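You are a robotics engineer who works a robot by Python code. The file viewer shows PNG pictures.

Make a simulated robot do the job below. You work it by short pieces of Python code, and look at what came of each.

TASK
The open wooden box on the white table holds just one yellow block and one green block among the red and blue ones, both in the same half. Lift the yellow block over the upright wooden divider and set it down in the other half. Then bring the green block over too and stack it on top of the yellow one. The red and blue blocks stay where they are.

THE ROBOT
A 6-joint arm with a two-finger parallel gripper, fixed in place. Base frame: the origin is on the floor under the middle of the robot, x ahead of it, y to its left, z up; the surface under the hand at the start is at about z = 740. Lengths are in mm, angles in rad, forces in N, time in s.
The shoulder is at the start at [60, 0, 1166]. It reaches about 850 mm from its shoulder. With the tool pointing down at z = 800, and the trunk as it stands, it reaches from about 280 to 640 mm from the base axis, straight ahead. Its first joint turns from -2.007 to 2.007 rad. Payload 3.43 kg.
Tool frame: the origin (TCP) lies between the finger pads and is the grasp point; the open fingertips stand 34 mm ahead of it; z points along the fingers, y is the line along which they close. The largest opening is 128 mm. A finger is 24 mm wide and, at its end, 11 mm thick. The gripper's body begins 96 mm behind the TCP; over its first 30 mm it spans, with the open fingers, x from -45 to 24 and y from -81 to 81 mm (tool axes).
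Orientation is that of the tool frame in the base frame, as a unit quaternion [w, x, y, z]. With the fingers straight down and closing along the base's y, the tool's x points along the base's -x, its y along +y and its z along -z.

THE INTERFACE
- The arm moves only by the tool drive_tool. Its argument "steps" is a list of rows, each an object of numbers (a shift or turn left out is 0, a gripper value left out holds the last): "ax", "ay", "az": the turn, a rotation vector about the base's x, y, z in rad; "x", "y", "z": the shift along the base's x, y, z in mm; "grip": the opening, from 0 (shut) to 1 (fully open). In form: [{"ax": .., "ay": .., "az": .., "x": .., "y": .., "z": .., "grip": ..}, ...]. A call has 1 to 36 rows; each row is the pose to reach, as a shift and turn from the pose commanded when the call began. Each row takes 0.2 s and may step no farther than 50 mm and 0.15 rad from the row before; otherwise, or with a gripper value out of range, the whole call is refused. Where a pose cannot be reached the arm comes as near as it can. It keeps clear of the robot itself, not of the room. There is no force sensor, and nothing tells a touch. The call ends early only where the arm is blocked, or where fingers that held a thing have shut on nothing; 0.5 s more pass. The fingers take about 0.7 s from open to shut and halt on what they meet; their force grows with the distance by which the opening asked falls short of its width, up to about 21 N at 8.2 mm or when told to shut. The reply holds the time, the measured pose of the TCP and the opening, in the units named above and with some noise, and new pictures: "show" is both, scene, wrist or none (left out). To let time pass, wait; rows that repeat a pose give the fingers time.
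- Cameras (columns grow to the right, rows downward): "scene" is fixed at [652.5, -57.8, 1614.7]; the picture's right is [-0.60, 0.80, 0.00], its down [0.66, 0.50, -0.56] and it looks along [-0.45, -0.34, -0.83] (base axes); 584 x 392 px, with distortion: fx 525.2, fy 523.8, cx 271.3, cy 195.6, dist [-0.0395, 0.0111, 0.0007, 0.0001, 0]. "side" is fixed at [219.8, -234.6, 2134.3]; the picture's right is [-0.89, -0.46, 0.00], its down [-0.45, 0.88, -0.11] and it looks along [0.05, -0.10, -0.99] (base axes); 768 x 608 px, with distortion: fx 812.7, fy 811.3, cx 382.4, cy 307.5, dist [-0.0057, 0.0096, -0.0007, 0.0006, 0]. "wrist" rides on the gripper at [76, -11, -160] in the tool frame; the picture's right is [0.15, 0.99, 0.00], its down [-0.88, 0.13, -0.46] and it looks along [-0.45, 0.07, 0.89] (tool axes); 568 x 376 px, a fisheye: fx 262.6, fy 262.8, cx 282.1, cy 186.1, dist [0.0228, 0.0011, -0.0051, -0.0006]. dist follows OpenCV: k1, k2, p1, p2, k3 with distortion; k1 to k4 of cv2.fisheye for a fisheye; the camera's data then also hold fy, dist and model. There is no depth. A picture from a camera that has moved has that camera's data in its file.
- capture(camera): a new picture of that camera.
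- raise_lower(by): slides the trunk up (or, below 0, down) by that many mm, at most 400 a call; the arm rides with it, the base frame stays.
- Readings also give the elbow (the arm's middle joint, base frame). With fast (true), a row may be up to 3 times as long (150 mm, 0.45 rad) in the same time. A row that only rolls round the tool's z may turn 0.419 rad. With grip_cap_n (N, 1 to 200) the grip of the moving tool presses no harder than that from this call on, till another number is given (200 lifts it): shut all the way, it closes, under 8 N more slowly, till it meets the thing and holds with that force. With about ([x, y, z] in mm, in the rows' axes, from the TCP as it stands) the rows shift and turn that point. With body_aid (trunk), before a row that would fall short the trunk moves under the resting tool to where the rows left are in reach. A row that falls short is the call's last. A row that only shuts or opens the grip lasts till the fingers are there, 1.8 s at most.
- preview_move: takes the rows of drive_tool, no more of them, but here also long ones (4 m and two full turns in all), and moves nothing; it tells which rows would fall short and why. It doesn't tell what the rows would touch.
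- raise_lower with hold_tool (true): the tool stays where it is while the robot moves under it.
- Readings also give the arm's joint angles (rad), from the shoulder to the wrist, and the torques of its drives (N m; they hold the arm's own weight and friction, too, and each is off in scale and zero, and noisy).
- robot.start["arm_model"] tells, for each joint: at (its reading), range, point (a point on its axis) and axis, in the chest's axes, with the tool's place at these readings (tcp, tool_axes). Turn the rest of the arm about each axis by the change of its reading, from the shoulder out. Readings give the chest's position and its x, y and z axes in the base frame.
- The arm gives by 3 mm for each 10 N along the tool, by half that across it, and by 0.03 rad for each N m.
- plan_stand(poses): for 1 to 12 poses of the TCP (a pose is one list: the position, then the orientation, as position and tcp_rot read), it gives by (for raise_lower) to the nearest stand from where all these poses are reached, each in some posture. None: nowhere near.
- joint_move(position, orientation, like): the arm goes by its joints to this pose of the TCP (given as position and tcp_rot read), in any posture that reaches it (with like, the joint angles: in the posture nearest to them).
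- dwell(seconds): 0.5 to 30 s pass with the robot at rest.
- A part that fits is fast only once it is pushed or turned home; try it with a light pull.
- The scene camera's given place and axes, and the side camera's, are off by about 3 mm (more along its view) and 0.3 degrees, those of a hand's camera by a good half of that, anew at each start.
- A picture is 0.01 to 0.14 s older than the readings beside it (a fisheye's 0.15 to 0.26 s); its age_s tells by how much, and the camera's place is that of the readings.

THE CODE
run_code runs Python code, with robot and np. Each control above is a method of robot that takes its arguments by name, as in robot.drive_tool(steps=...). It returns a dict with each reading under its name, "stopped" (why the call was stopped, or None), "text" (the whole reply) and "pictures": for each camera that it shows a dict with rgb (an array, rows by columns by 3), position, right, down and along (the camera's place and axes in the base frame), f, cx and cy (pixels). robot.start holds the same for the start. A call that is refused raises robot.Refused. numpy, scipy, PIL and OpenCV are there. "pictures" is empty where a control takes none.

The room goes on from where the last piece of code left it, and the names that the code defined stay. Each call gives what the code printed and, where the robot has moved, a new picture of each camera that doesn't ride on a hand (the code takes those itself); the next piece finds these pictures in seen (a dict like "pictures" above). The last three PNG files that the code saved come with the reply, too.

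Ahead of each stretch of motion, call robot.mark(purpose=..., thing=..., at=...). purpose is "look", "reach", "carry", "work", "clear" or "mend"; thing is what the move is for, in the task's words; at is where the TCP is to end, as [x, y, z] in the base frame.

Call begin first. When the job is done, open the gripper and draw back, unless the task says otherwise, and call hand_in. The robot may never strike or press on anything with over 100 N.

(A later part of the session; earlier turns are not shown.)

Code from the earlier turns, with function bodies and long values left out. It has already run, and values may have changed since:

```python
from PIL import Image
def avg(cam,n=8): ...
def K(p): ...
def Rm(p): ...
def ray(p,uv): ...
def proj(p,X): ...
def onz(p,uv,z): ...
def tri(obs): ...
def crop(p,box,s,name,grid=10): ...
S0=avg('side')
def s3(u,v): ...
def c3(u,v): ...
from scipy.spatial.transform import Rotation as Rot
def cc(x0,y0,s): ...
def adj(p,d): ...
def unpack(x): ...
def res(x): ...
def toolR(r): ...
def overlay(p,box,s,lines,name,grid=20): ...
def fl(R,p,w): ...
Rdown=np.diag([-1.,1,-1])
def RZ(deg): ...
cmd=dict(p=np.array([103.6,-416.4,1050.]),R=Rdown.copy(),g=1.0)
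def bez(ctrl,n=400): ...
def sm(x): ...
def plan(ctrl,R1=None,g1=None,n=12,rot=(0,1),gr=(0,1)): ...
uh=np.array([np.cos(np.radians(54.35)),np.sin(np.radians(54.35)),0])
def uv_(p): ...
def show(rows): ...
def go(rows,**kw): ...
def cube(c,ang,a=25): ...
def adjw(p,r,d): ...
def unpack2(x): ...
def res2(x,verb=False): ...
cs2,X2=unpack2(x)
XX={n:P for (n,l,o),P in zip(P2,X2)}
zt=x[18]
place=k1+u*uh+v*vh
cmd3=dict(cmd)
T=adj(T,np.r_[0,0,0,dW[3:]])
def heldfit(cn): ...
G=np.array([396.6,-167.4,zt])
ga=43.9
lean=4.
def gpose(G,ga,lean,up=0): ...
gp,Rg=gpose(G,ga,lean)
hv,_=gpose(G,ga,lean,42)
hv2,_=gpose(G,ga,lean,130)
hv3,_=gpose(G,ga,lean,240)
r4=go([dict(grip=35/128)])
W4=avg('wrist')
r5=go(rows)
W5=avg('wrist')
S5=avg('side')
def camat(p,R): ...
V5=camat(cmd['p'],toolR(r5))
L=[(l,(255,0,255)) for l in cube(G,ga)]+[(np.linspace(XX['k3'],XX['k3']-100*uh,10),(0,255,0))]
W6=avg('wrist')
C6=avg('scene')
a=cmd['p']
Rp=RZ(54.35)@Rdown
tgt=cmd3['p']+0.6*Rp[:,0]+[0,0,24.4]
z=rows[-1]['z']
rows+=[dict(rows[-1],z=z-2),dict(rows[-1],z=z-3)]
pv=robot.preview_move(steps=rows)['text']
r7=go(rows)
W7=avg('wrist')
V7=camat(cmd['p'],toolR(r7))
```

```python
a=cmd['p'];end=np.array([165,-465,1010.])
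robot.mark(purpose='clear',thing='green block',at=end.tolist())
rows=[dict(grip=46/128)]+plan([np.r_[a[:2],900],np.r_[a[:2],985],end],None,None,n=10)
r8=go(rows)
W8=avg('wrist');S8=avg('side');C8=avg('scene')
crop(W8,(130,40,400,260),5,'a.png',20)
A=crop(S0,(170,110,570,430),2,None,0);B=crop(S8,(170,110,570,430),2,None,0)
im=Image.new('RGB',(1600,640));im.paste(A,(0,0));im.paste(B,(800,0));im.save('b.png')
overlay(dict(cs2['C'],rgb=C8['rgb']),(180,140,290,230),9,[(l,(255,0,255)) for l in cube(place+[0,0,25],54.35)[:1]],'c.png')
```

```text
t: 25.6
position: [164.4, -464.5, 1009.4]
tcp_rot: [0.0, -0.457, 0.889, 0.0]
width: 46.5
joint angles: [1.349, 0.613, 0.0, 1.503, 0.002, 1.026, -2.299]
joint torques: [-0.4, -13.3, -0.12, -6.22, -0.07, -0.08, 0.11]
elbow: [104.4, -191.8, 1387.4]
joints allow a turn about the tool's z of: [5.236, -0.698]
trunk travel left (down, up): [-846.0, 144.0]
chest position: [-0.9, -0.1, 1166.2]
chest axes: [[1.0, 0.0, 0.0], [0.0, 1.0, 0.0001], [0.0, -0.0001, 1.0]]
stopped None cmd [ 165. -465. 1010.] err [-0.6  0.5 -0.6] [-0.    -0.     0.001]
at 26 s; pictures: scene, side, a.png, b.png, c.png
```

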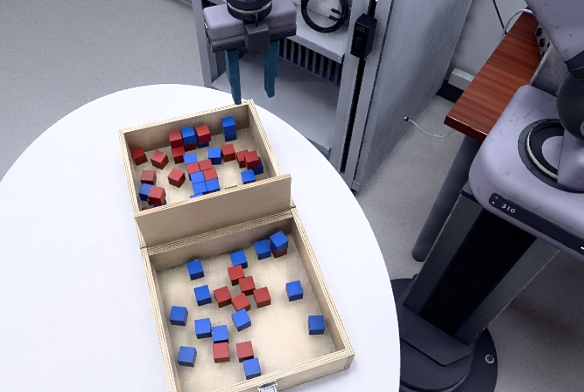

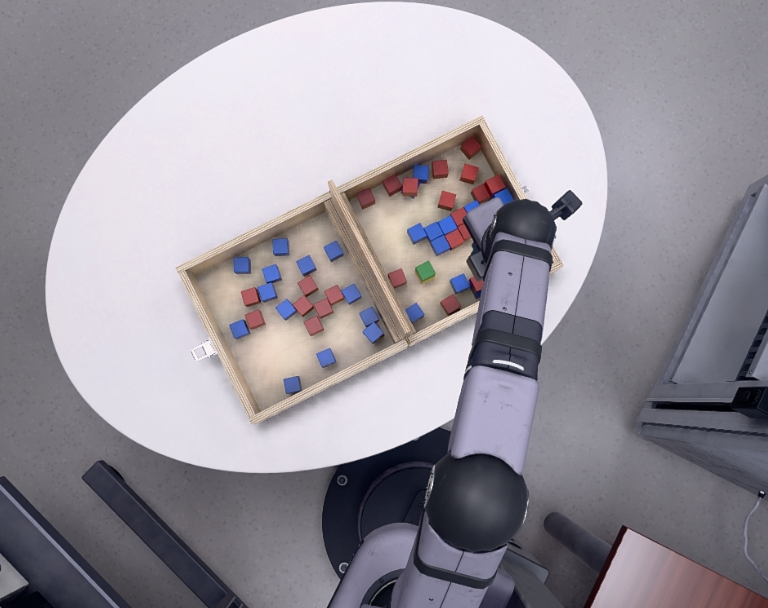

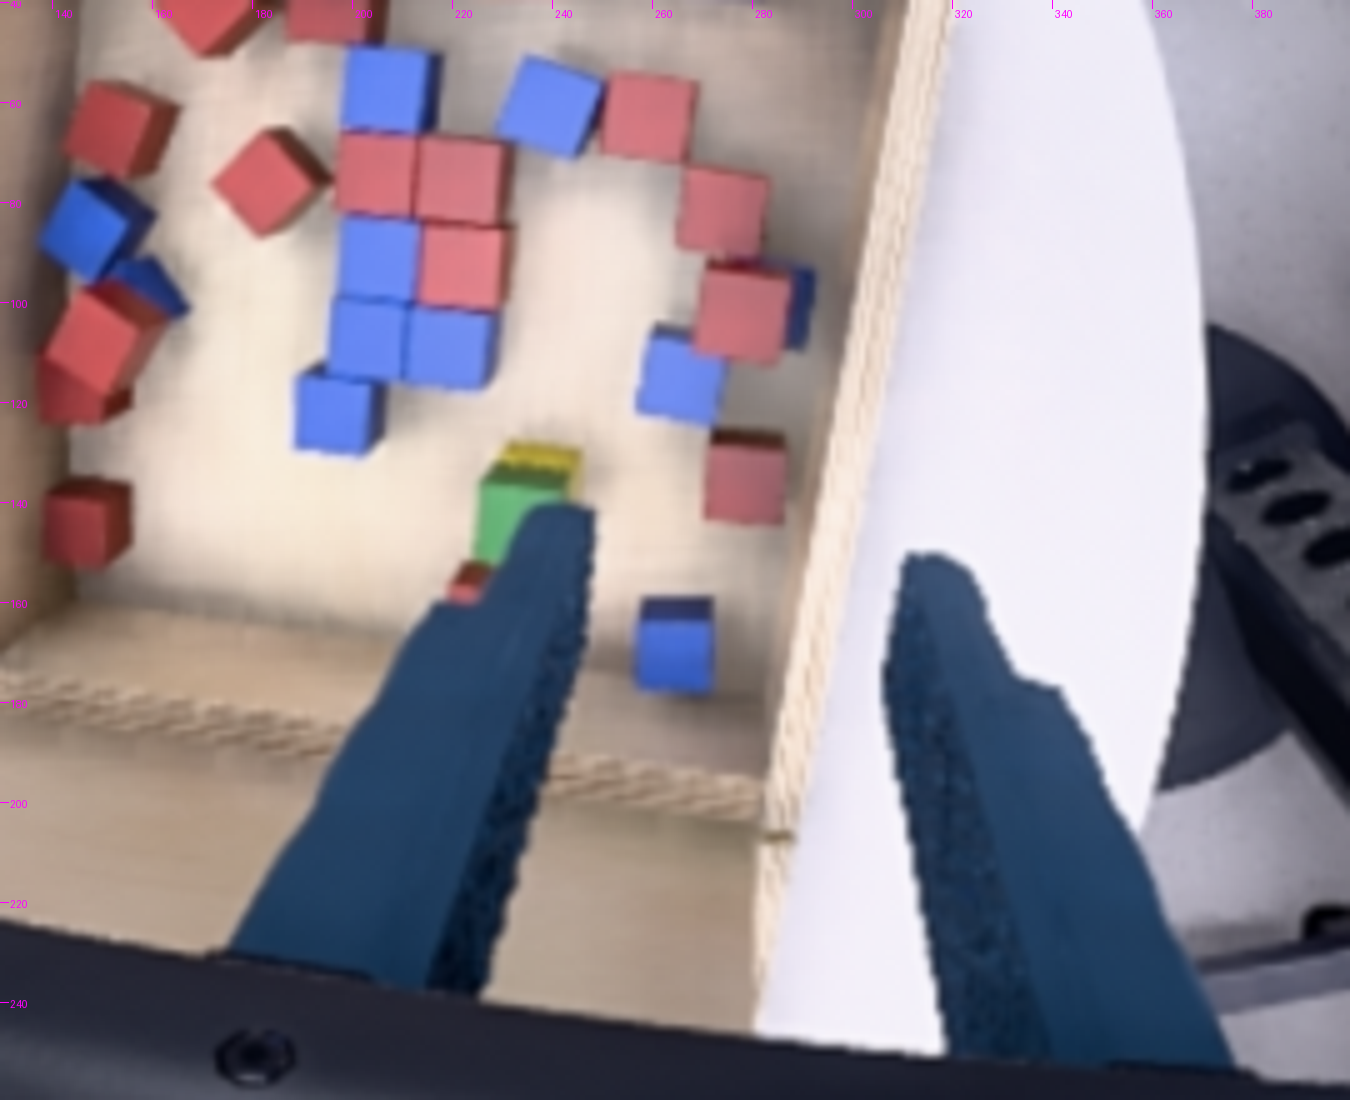

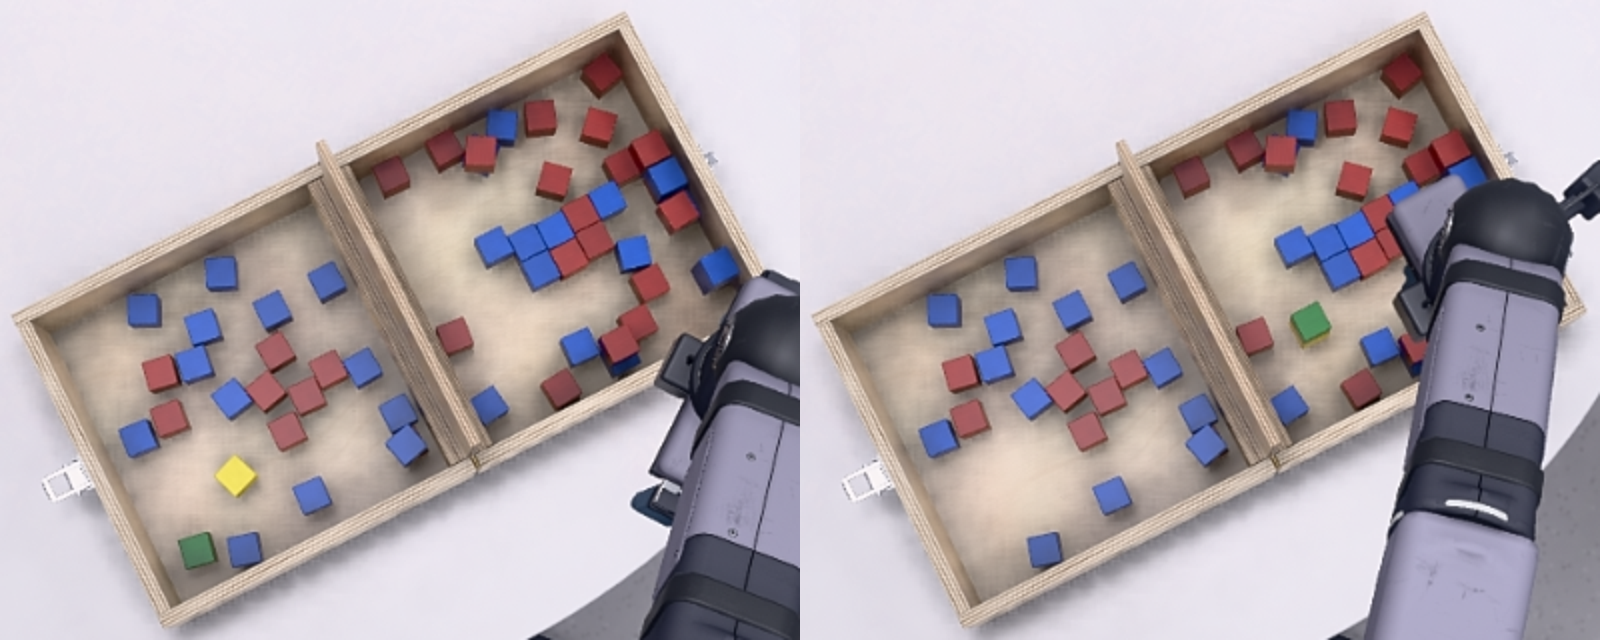

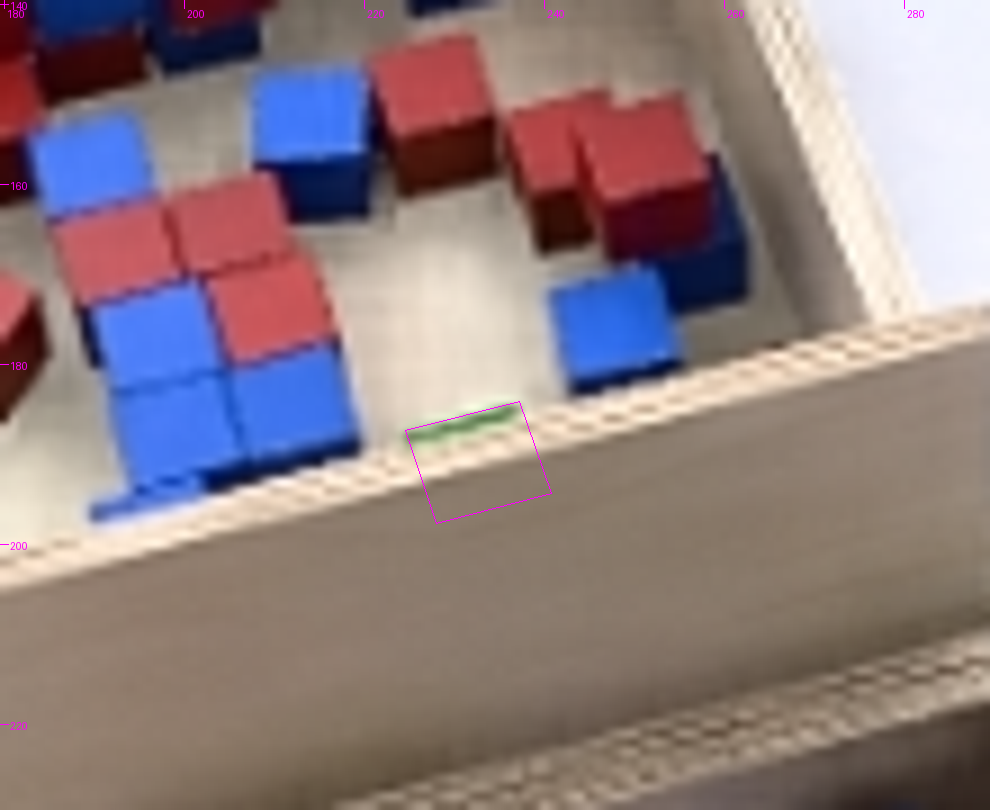

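Request:
hand_in()

```text
Handed in.
```

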